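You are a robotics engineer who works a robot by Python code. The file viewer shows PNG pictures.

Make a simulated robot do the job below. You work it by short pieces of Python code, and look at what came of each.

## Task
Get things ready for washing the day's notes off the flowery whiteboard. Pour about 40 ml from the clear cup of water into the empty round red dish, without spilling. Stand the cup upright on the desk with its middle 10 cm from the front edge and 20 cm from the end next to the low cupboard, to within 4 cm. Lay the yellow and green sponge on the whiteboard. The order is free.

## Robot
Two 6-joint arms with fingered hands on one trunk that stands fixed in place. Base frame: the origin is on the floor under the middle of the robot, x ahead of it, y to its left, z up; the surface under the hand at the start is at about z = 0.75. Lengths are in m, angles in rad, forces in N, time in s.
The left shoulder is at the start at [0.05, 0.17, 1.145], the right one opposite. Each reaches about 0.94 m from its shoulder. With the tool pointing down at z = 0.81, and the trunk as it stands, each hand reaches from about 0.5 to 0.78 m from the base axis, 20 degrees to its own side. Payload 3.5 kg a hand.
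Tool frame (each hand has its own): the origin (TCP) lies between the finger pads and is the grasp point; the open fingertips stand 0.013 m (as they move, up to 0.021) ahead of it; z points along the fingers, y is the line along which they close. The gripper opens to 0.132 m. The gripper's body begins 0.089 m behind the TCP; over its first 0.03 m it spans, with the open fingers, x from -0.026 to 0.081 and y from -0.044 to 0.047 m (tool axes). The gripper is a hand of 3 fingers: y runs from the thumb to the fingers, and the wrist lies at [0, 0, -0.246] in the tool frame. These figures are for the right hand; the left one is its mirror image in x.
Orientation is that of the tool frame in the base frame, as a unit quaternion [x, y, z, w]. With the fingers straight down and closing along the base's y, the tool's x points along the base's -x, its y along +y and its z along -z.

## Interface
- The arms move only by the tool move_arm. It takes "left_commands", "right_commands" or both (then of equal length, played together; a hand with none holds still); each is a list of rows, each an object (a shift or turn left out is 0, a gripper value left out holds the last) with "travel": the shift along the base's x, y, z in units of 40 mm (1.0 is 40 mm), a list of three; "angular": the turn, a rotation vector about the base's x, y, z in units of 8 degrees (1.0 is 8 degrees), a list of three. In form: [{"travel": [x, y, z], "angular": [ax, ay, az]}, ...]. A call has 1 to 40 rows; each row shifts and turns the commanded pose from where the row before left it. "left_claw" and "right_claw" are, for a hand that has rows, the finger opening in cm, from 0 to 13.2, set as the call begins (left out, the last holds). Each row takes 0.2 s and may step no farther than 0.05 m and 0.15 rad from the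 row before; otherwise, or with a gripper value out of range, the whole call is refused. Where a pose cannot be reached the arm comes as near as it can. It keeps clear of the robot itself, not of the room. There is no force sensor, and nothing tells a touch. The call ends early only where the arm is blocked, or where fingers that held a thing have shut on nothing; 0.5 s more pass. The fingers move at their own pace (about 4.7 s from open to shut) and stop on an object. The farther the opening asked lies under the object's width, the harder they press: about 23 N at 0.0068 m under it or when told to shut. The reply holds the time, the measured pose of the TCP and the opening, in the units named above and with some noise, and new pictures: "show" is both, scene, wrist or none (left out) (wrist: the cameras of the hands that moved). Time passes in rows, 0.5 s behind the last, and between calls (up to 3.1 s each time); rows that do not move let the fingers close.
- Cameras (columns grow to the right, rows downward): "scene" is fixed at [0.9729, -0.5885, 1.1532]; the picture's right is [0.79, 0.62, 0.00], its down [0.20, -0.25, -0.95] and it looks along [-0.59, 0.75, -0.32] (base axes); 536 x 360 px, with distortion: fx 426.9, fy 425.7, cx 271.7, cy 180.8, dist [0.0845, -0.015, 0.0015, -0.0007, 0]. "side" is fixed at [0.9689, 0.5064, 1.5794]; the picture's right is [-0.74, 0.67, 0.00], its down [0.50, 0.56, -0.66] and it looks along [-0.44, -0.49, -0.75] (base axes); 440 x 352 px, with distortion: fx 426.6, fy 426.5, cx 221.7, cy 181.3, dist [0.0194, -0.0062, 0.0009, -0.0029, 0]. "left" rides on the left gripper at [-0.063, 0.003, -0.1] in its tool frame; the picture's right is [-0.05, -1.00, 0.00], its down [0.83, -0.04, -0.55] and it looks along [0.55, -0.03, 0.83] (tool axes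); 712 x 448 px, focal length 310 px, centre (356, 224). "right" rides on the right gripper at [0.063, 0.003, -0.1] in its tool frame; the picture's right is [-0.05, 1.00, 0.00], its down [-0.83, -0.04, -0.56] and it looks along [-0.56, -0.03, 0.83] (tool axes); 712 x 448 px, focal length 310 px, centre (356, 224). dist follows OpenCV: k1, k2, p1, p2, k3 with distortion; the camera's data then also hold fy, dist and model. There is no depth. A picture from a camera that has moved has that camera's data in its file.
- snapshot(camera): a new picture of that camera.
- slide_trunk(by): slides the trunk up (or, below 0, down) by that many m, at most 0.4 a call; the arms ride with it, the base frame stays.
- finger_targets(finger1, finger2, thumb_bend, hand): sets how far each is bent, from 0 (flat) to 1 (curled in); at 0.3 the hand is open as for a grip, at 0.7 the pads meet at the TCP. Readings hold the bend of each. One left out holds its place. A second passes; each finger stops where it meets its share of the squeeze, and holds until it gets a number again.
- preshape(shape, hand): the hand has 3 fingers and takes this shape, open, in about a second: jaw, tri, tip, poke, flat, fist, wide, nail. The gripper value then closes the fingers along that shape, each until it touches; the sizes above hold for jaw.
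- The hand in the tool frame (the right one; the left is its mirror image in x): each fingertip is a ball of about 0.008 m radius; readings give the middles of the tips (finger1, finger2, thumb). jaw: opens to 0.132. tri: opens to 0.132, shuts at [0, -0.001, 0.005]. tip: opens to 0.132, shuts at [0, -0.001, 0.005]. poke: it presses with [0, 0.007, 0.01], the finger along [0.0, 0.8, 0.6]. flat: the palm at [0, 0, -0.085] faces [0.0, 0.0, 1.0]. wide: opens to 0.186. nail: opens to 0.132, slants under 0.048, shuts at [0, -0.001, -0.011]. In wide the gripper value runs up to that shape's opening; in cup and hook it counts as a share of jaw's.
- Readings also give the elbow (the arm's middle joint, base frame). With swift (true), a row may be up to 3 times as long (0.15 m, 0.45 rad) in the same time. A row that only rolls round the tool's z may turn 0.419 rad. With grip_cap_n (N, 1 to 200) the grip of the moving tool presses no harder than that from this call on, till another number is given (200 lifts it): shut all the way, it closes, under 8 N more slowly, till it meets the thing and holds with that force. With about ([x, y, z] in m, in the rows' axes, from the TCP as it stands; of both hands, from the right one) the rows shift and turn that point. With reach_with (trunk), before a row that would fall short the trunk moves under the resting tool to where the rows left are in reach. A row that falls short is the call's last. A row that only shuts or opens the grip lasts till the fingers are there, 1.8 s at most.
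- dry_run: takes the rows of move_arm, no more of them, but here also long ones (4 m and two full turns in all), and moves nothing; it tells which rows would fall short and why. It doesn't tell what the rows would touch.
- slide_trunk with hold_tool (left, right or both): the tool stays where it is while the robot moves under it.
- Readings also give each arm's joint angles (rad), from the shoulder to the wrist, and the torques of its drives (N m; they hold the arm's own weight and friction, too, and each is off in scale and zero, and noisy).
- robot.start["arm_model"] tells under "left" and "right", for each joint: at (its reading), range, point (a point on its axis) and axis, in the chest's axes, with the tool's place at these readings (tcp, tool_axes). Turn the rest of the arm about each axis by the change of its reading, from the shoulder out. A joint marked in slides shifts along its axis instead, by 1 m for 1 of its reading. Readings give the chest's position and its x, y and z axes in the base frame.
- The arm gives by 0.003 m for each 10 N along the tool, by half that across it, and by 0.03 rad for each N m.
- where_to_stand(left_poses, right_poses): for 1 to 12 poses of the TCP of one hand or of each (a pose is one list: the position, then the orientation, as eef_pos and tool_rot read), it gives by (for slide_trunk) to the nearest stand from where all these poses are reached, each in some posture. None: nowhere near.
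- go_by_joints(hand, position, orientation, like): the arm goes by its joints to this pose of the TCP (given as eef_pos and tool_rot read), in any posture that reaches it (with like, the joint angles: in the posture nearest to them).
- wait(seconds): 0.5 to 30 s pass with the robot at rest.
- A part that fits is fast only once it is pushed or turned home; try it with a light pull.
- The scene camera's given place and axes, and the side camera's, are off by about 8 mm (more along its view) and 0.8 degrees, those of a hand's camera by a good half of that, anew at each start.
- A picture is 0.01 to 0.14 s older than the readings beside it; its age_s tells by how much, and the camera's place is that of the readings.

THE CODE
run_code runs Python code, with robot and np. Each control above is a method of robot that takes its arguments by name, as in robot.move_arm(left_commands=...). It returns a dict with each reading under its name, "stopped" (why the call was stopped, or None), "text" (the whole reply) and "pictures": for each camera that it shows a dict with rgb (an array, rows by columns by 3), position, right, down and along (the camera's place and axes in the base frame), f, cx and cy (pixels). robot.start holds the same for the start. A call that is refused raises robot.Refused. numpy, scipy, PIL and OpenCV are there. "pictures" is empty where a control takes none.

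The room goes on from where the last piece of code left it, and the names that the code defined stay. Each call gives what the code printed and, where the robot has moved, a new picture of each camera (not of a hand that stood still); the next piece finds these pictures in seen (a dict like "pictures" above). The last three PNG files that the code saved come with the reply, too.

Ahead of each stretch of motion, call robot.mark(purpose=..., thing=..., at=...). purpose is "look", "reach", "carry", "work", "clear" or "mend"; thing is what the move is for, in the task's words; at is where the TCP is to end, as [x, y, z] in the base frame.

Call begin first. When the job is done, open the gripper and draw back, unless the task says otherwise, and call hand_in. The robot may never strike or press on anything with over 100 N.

Request:
begin()

```text
The code runs in /workdir/runs/start0.
clock: 0.0
left_eef_pos: [0.6291, 0.2612, 1.0747]
left_tool_rot: [0.0, 1.0, 0.001, 0.0]
left_width: 0.132
left_shape: jaw
left_bend: [0.3, 0.3, 0.3]
left_fingertips: [[-0.0118, 0.0744, 0.0043], [0.0119, 0.0744, 0.0047], [-0.0001, -0.0751, 0.0042]]
left_joint angles: [0.155, 1.868, 0.0, 0.19, -0.002, -1.866, 1.415]
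left_joint torques: [0.51, 13.7, -0.89, 6.48, 0.0, -0.29, -0.04]
left_elbow: [0.5306, 0.2445, 1.2945]
right_eef_pos: [0.5214, -0.2018, 1.0706]
right_tool_rot: [0.0, 1.0, 0.001, -0.001]
right_width: 0.1318
right_shape: jaw
right_bend: [0.3, 0.3, 0.3]
right_fingertips: [[0.0119, 0.0734, 0.0052], [-0.012, 0.0742, 0.0051], [-0.0004, -0.0755, 0.0045]]
right_joint angles: [0.068, 1.922, 0.0, 0.082, 0.0, -1.922, -1.639]
right_joint torques: [-0.07, 8.27, -0.01, 11.06, 0.03, -0.03, -0.02]
right_elbow: [0.4312, -0.1933, 1.2823]
trunk travel left (down, up): [-0.63, 0.08]
chest position: [0.0004, 0.001, 1.1436]
chest axes: [[1.0, -0.0002, -0.001], [0.0002, 1.0, -0.0001], [0.001, 0.0001, 1.0]]
at 0 s; pictures: scene, right, left, side
```

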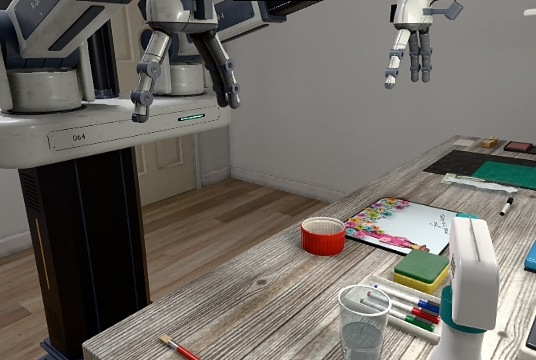

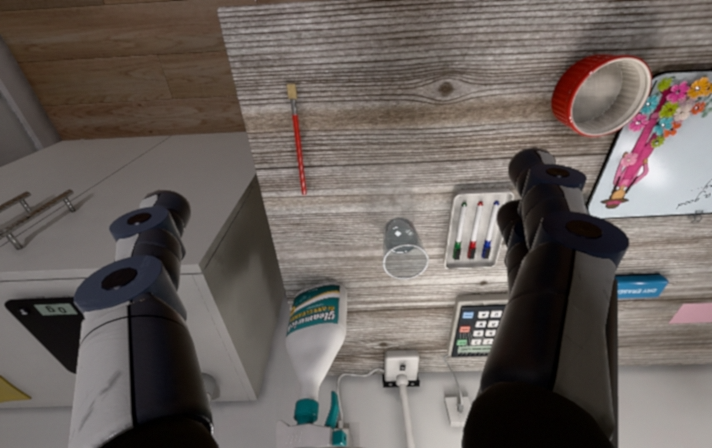

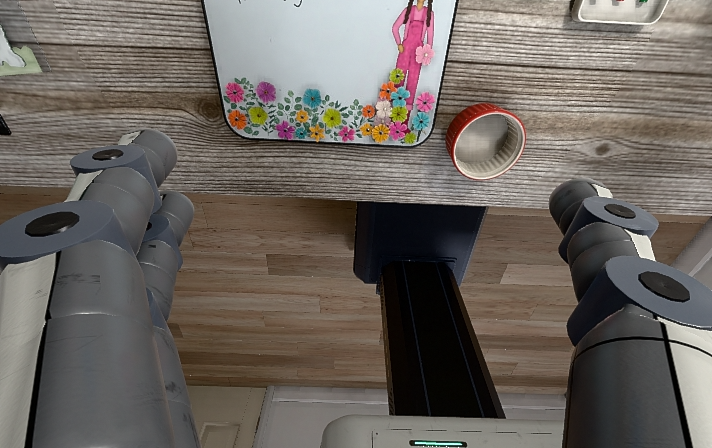

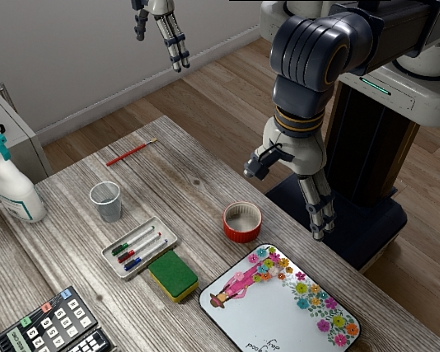

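```python
import json, cv2
from PIL import Image
s=robot.start
for k,v in s.items():
    if k not in('pictures','text'): print(k, v)
for c,p in s['pictures'].items():
    print(c,{k:(v if k!='rgb' else v.shape) for k,v in p.items()})
def up(p,name,sc=3,box=None):
    im=Image.fromarray(np.asarray(p['rgb']).astype(np.uint8))
    if box: im=im.crop(box)
    im=im.resize((int(im.width*sc),int(im.height*sc)),Image.LANCZOS); im.save(name)
P0=s['pictures']
up(P0['scene'],'a.png',3);up(P0['side'],'b.png',3);up(P0['right'],'c.png',2.2)
```

```text
stopped None
clock 0.0
left_eef_pos [0.6291, 0.2612, 1.0747]
left_tool_rot [0.0, 1.0, 0.001, 0.0]
left_width 0.132
left_shape jaw
left_bend [0.3, 0.3, 0.3]
left_fingertips [[-0.0118, 0.0744, 0.0043], [0.0119, 0.0744, 0.0047], [-0.0001, -0.0751, 0.0042]]
left_joint angles [0.155, 1.868, 0.0, 0.19, -0.002, -1.866, 1.415]
left_joint torques [0.51, 13.7, -0.89, 6.48, 0.0, -0.29, -0.04]
left_elbow [0.5306, 0.2445, 1.2945]
right_eef_pos [0.5214, -0.2018, 1.0706]
right_tool_rot [0.0, 1.0, 0.001, -0.001]
right_width 0.1318
right_shape jaw
right_bend [0.3, 0.3, 0.3]
right_fingertips [[0.0119, 0.0734, 0.0052], [-0.012, 0.0742, 0.0051], [-0.0004, -0.0755, 0.0045]]
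right_joint angles [0.068, 1.922, 0.0, 0.082, 0.0, -1.922, -1.639]
right_joint torques [-0.07, 8.27, -0.01, 11.06, 0.03, -0.03, -0.02]
right_elbow [0.4312, -0.1933, 1.2823]
trunk travel left (down, up) [-0.63, 0.08]
chest position [0.0004, 0.001, 1.1436]
chest axes [[1.0, -0.0002, -0.001], [0.0002, 1.0, -0.0001], [0.001, 0.0001, 1.0]]
arm_model {'left': {'at': [0.15586, 1.8668, 0.0, 0.19076, -0.00192, -1.86488, 1.41459], 'range': [[-1.8675, 1.8675], [0.66323, 2.40855], [0.0, 0.0], [0.0, 0.27925], [-2.86234, 2.86234], [-2.00713, 2.00713], [-3.00197, 3.00197]], 'point': [[0.049, 0.1699, -0.1292], [0.0489, 0.1699, 0.0008], [0.3323, 0.2144, 0.0886], [0.5314, 0.2457, 0.1503], [0.5314, 0.2457, 0.1503], [0.6259, 0.2606, 0.1795], [0.626, 0.2607, 0.1145]], 'axis': [[-0.001, -0.0001, 1.0], [0.1552, -0.9879, 0.0001], [0.0, 0.0, 0.0], [0.9446, 0.1484, 0.2926], [-0.9446, -0.1484, -0.2926], [0.1558, -0.9878, -0.0017], [-0.0025, -0.0021, 1.0]], 'slides': [False, False, False, True, False, False, False], 'tcp': [0.6265, 0.2611, -0.0668], 'tool_axes': [[-1.0, -0.0002, -0.0025], [-0.0002, 1.0, 0.0021], [0.0025, 0.0021, -1.0]]}, 'right': {'at': [0.06754, 1.92196, 0.0, 0.08186, 0.0, -1.92196, -1.63799], 'range': [[-1.8675, 1.8675], [0.66323, 2.40855], [0.0, 0.0], [0.0, 0.27925], [-2.86234, 2.86234], [-2.00713, 2.00713], [-3.00197, 3.00197]], 'point': [[0.049, -0.1701, -0.1292], [0.0489, -0.1701, 0.0008], [0.3298, -0.1891, 0.1042], [0.4253, -0.1955, 0.1394], [0.4253, -0.1955, 0.1394], [0.5189, -0.2019, 0.1739], [0.519, -0.2019, 0.1089]], 'axis': [[0.001, 0.0001, -1.0], [-0.0674, -0.9977, -0.0001], [0.0, 0.0, 0.0], [0.9365, -0.0633, 0.3449], [0.9365, -0.0633, 0.3449], [-0.0674, -0.9977, -0.0001], [0.0009, 0.0, -1.0]], 'slides': [False, False, False, True, False, False, False], 'tcp': [0.5192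, -0.2019, -0.0725], 'tool_axes': [[-1.0, 0.0002, -0.0009], [0.0002, 1.0, 0.0], [0.0009, 0.0, -1.0]]}}
scene {'position': array([ 0.9729, -0.5885,  1.1532]), 'right': array([0.7864, 0.6178, 0.    ]), 'down': array([ 0.1958, -0.2492, -0.9485]), 'along': array([-0.5859,  0.7458, -0.3169]), 'f': 426.9, 'cx': 271.7, 'cy': 180.8, 'fy': 425.7, 'dist': array([ 0.0845, -0.015 ,  0.0015, -0.0007,  0.    ]), 'model': 'radial', 'age_s': 0.139, 'rgb': (360, 536, 3)}
right {'position': array([ 0.4583, -0.1986,  1.1712]), 'right': array([ 5.340e-02,  9.985e-01, -9.000e-04]), 'down': array([ 0.8307, -0.0439,  0.555 ]), 'along': array([ 0.5542, -0.0304, -0.8319]), 'f': 309.8, 'cx': 356.0, 'cy': 224.0, 'age_s': 0.112, 'rgb': (448, 712, 3)}
left {'position': array([0.6924, 0.2648, 1.1761]), 'right': array([ 0.0525, -0.9986, -0.003 ]), 'down': array([-0.8311, -0.0454,  0.5542]), 'along': array([-0.5536, -0.0267, -0.8324]), 'f': 309.8, 'cx': 356.0, 'cy': 224.0, 'age_s': 0.111, 'rgb': (448, 712, 3)}
side {'position': array([0.9689, 0.5064, 1.5794]), 'right': array([-0.7436,  0.6686,  0.    ]), 'down': array([ 0.5039,  0.5603, -0.6574]), 'along': array([-0.4396, -0.4888, -0.7535]), 'f': 426.6, 'cx': 221.7, 'cy': 181.3, 'fy': 426.5, 'dist': array([ 0.0194, -0.0062,  0.0009, -0.0029,  0.    ]), 'model': 'radial', 'age_s': 0.14, 'rgb': (352, 440, 3)}
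at 0 s; pictures: a.png, b.png, c.png
```

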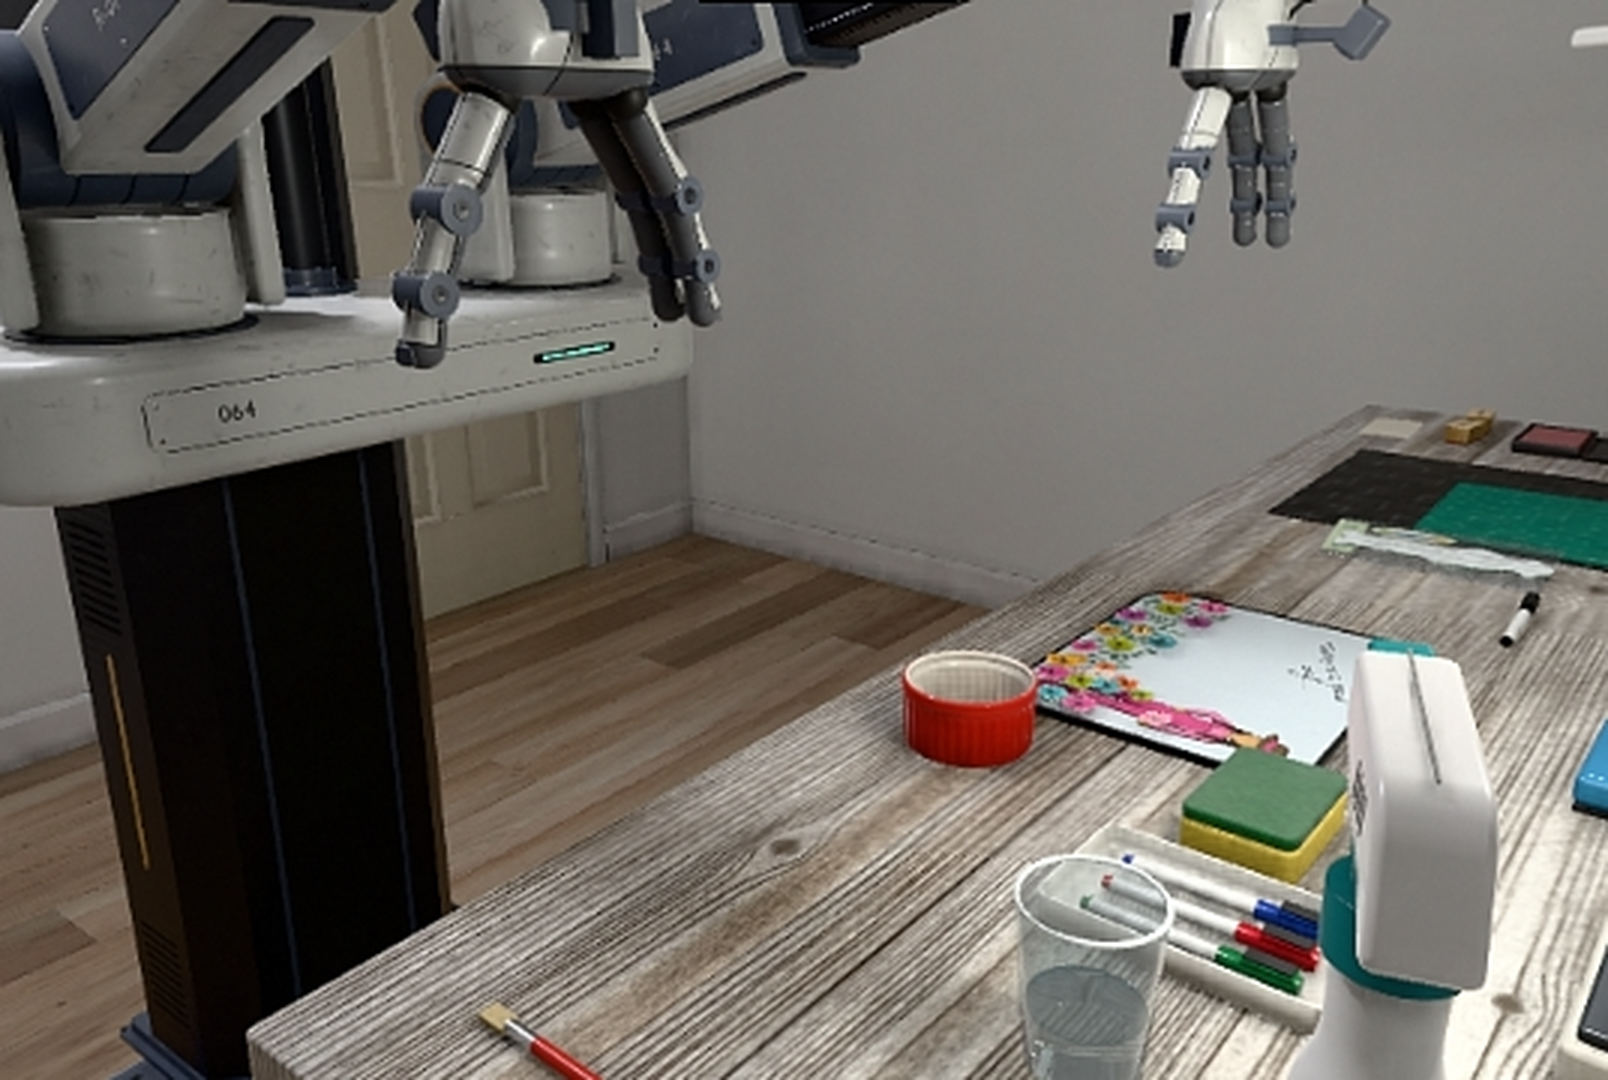

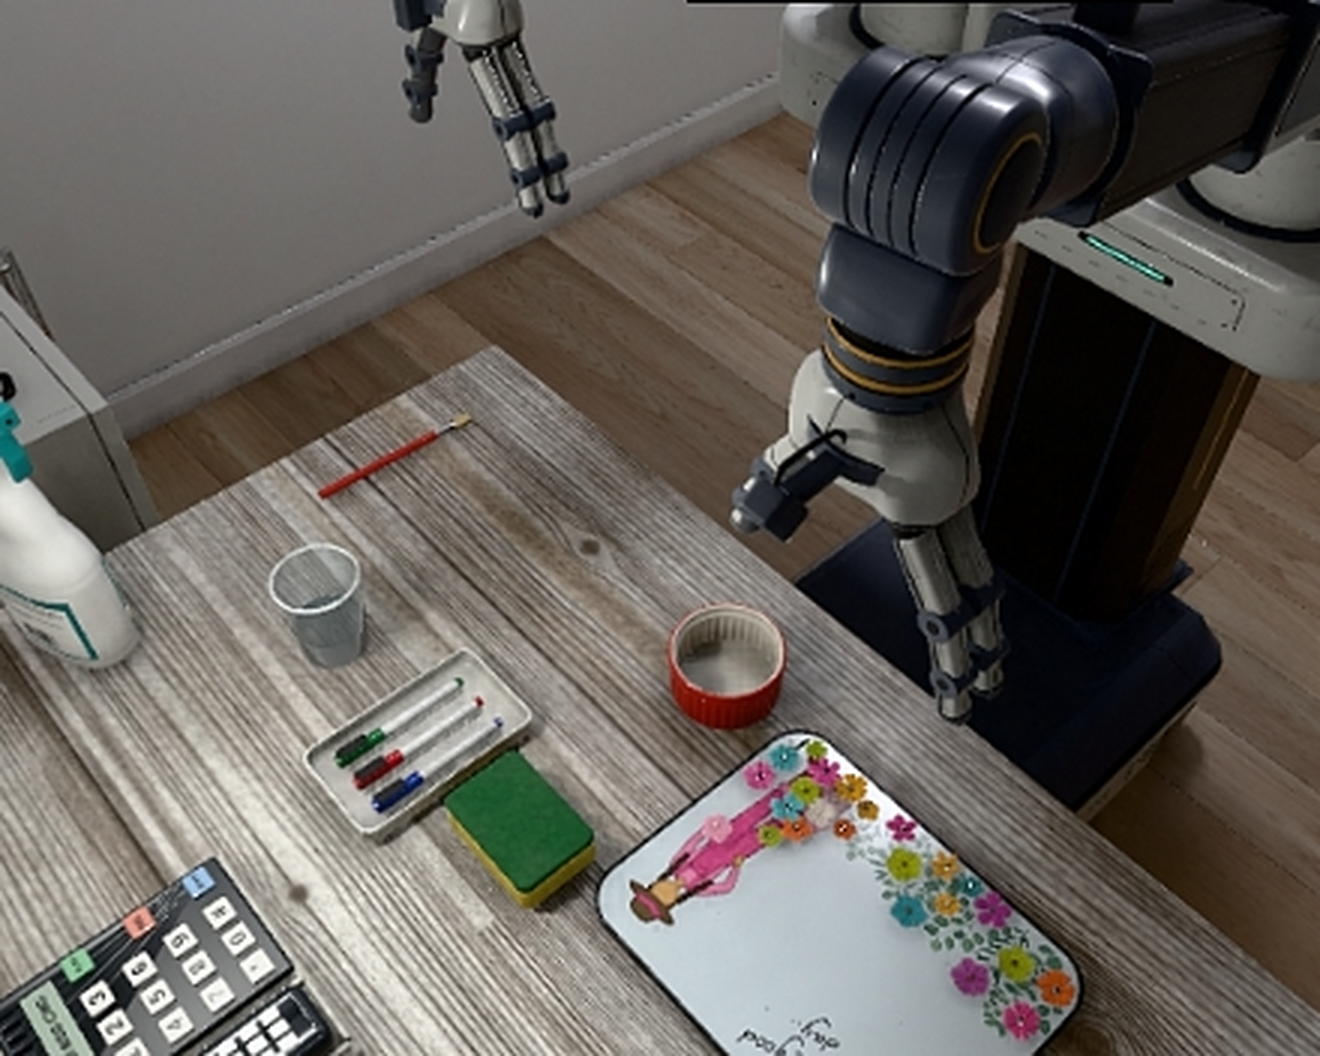

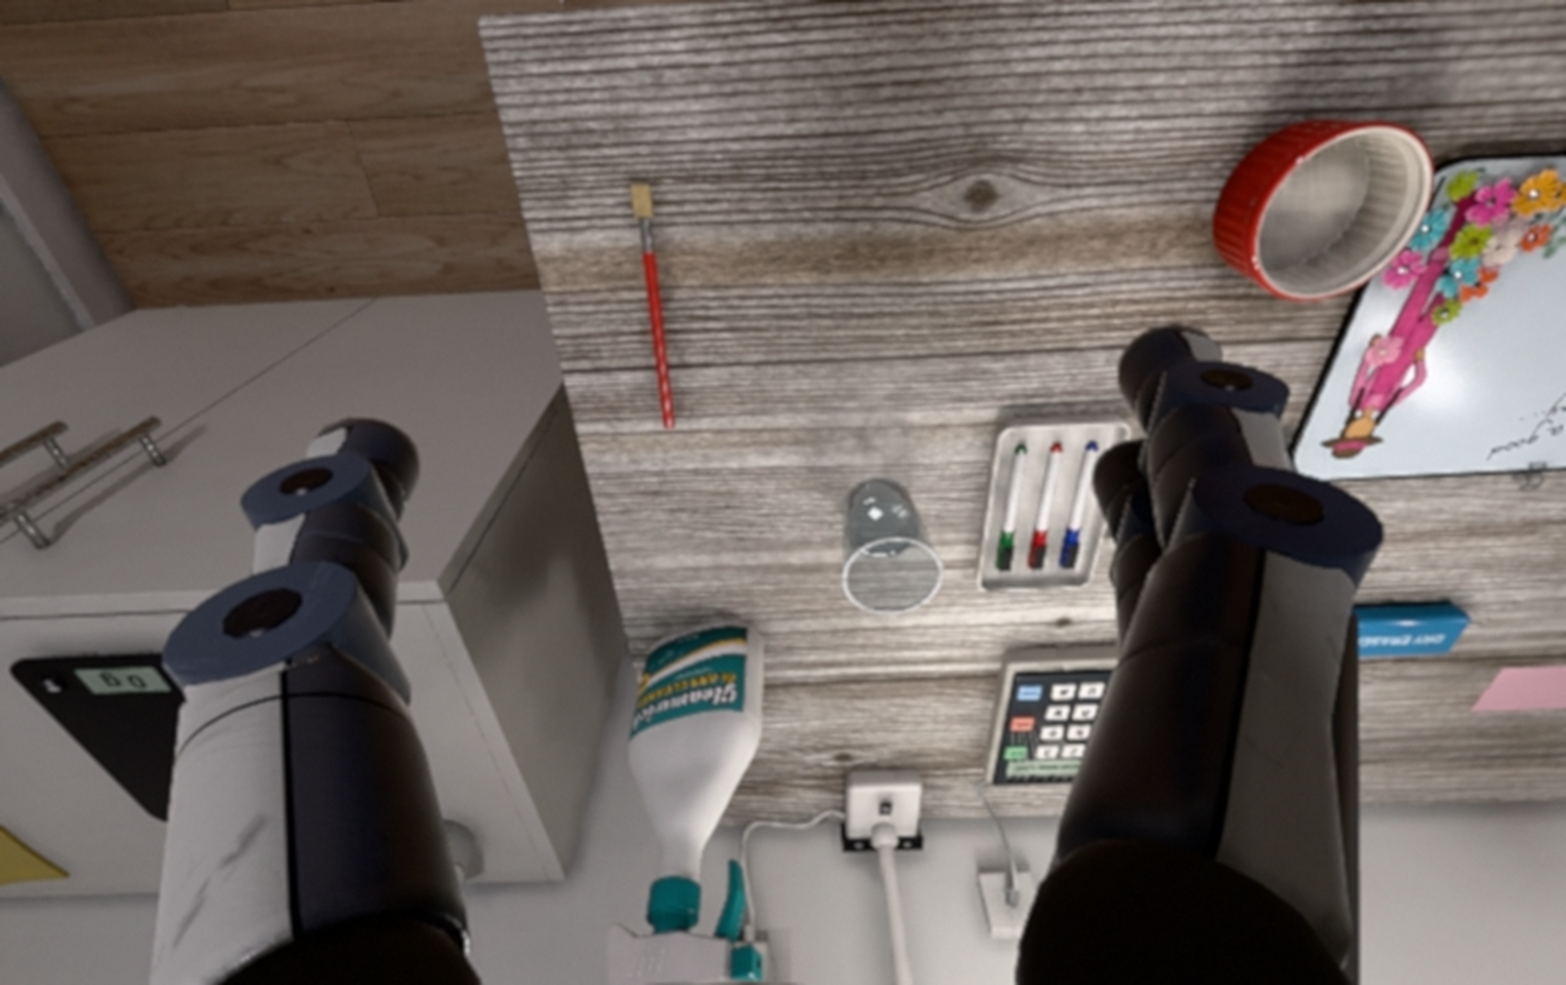

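```python
from scipy.spatial.transform import Rotation as Rot
from scipy.optimize import least_squares
def Kd(p):
    K=np.array([[p['f'],0,p['cx']],[0,p.get('fy',p['f']),p['cy']],[0,0,1.]])
    return K,np.array(p.get('dist',np.zeros(5)),float)
def Rc(p):
    R=np.stack([p['right'],p['down'],p['along']],1).astype(float)
    u,_,vt=np.linalg.svd(R); return u@vt
def ray(p,uv):
    K,d=Kd(p)
    n=cv2.undistortPoints(np.array(uv,float).reshape(1,1,2),K,d).ravel()
    v=Rc(p)@np.array([n[0],n[1],1]); return np.array(p['position'],float),v/np.linalg.norm(v)
def onz(p,uv,z):
    o,v=ray(p,uv); return o+v*(z-o[2])/v[2]
def proj(p,X):
    K,d=Kd(p); X=np.array(X,float).reshape(-1,3)
    Xc=(X-np.array(p['position']))@Rc(p)
    return cv2.projectPoints(Xc,np.zeros(3),np.zeros(3),K,d)[0].reshape(-1,2)
def tri(obs):
    A=np.zeros((3,3));b=np.zeros(3);rs=[]
    for p,uv in obs:
        o,v=ray(p,uv);M=np.eye(3)-np.outer(v,v);A+=M;b+=M@o;rs.append((o,M))
    X=np.linalg.solve(A,b)
    return X,[round(float(np.linalg.norm(M@(X-o))),4) for o,M in rs]
from PIL import ImageDraw
def crop(p,box,sc=8,step=10,pts=None,polys=None):
    im=Image.fromarray(np.asarray(p['rgb']).astype(np.uint8)).crop(box)
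    im=im.resize((im.width*sc,im.height*sc),Image.BICUBIC); d=ImageDraw.Draw(im)
    T=lambda u,v:((u-box[0]+.5)*sc,(v-box[1]+.5)*sc)
    if step:
        for u in range((box[0]//step+1)*step,box[2],step):
            x=T(u,0)[0]; d.line([(x,0),(x,8)],fill=(255,255,0)); d.text((x+2,8),str(u),fill=(255,255,0))
            for v in range((box[1]//step+1)*step,box[3],step):
                y=T(u,v)[1]; d.ellipse([x-1,y-1,x+1,y+1],fill=(255,255,0))
        for v in range((box[1]//step+1)*step,box[3],step):
            y=T(0,v)[1]; d.line([(0,y),(8,y)],fill=(255,255,0)); d.text((9,y-5),str(v),fill=(255,255,0))
    if pts is not None:
        for u,v in pts:
            x,y=T(u,v); d.ellipse([x-2,y-2,x+2,y+2],fill=(255,0,255))
    if polys:
        for pl in polys: d.line([T(u,v) for u,v in pl],fill=(0,255,0),width=1)
    return im
def avg(cam,n=8):
    ps=[robot.snapshot(camera=cam)['pictures'][cam] for i in range(n)]
    p=dict(ps[0]); p['rgb']=np.mean([q['rgb'].astype(float) for q in ps],0)
    for k in ('position','right','down','along'): p[k]=np.mean([q[k] for q in ps],0)
    return p
A={c:avg(c,6) for c in ['scene','side','right','left']}
def hcat(ims,name):
    W=sum(i.width for i in ims);H=max(i.height for i in ims);o=Image.new('RGB',(W,H));x=0
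    for i in ims:o.paste(i,(x,0));x+=i.width
    o.save(name)
hcat([crop(A['scene'],(325,270,405,360)),crop(A['side'],(75,170,140,235)),crop(A['right'],(370,205,440,290))],'a.png')
hcat([crop(A['scene'],(290,205,360,265)),crop(A['side'],(210,190,275,255)),crop(A['left'],(435,90,535,190),6)],'b.png')
up(A['left'],'c.png',2.2)
```

```text
at 0 s; pictures: a.png, b.png, c.png
```

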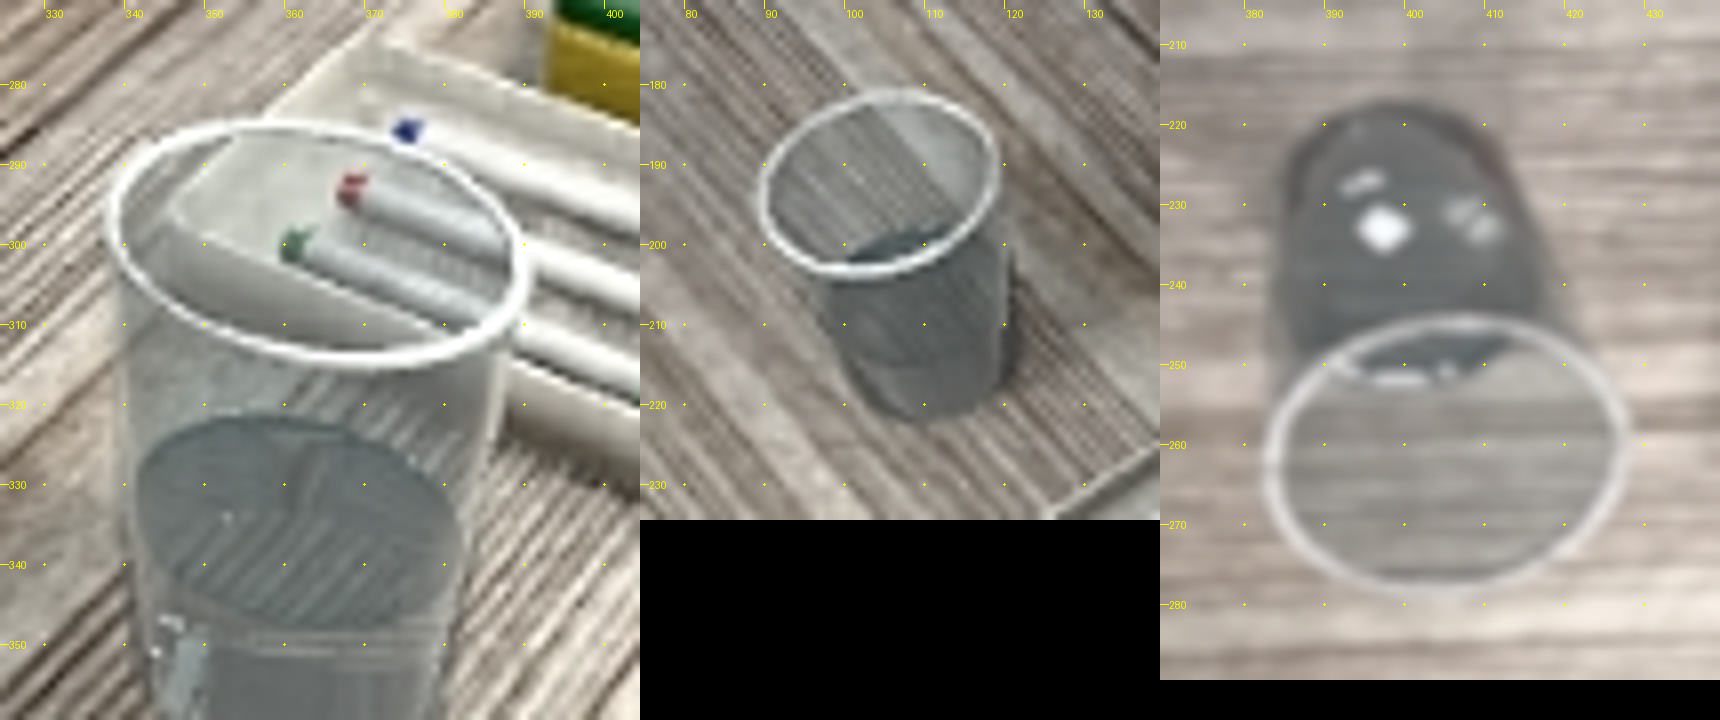

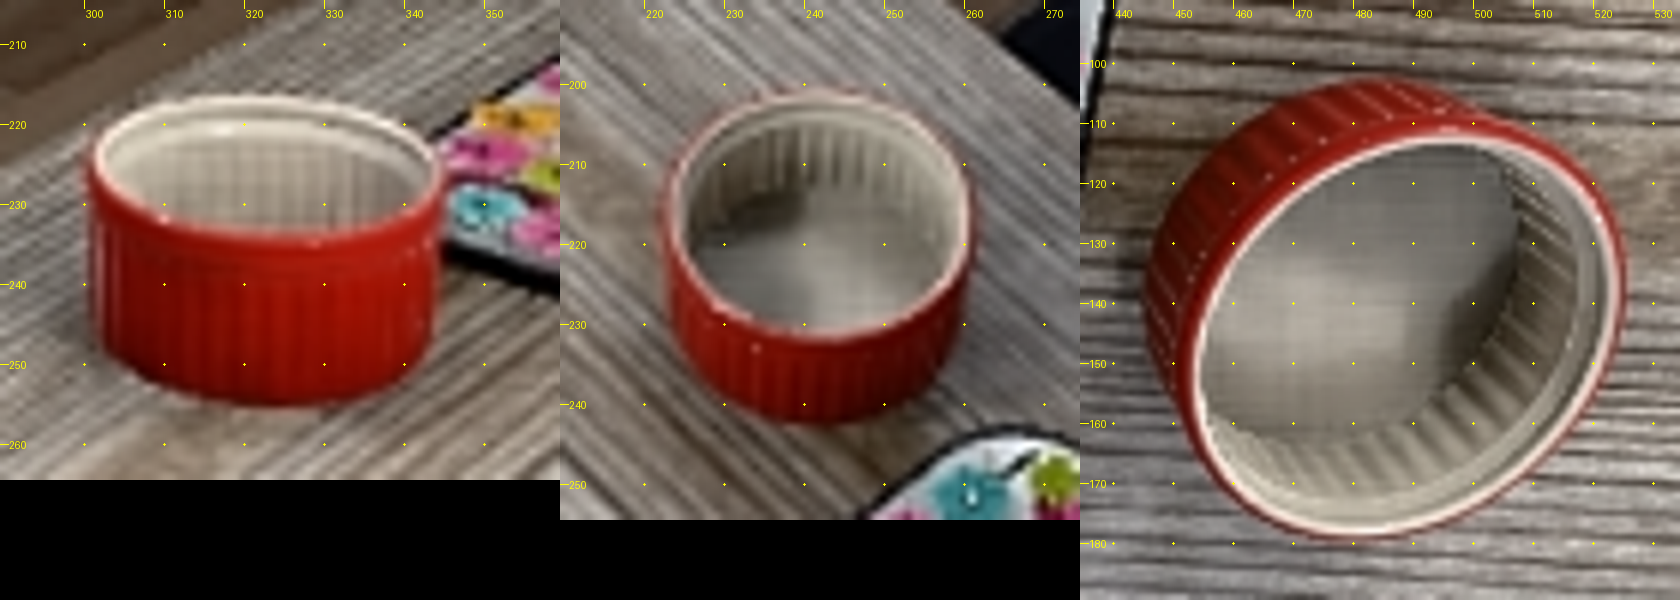

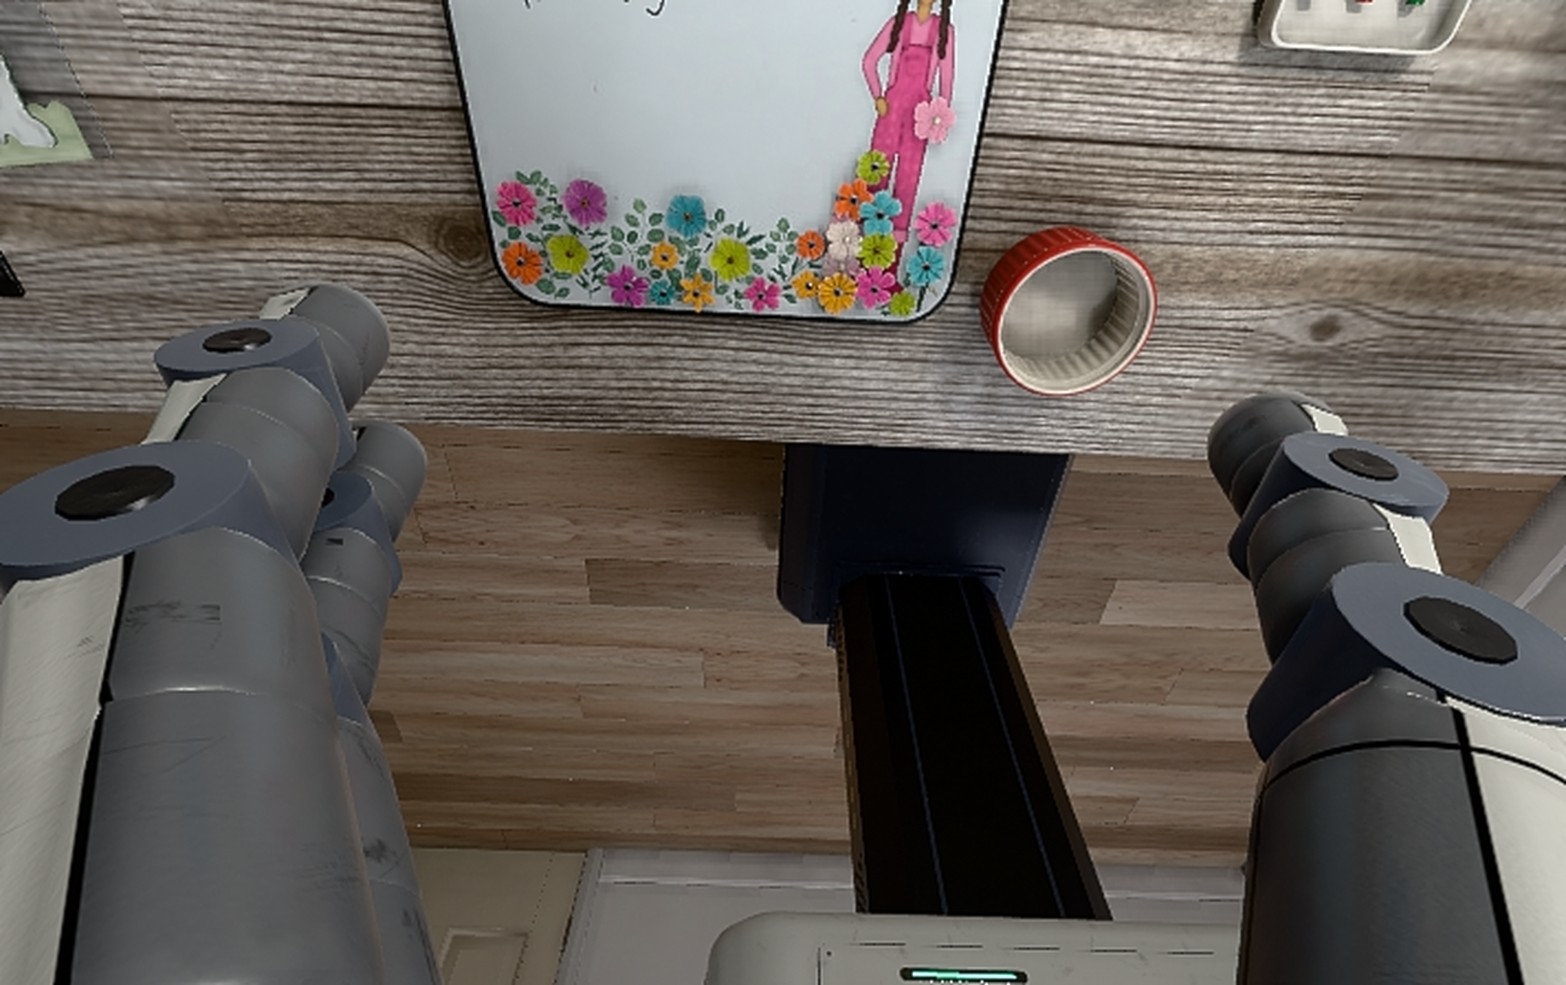

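```python
def grid(ims,name,cols):
    w=max(i.width for i in ims);h=max(i.height for i in ims);rows=(len(ims)+cols-1)//cols
    o=Image.new('RGB',(w*cols,h*rows))
    for k,i in enumerate(ims):o.paste(i,((k%cols)*w,(k//cols)*h))
    o.save(name)
def cc(c,u,v,r=20,sc=8,**k): return crop(A[c] if isinstance(c,str) else c,(int(u)-r,int(v)-r,int(u)+r,int(v)+r),sc,**k)
grid([cc('scene',261,282),cc('scene',85,340),cc('scene',167,338),cc('scene',140,112),cc('scene',230,98),
      cc('side',196,182),cc('side',165,118),cc('side',152,141),cc('side',108,164),cc('side',180,65),
      cc('right',445,88),cc('right',220,20),cc('right',292,92),cc('right',304,190),cc('left',602,148),
      cc('scene',390,80),cc('scene',420,75),cc('side',140,34),cc('side',325,230),cc('side',99,297)],'a.png',5)
grid([crop(A['scene'],(340,190,460,300),6),crop(A['side'],(230,240,370,352),6),crop(A['right'],(590,60,712,170),6),crop(A['left'],(320,40,450,150),6)],'b.png',2)
grid([crop(A['left'],(215,65,345,155),6),crop(A['side'],(95,210,215,310),6),crop(A['right'],(430,180,540,295),6),crop(A['scene'],(350,245,470,355),6)],'c.png',2)
```

```text
at 0 s; pictures: a.png, b.png, c.png
```

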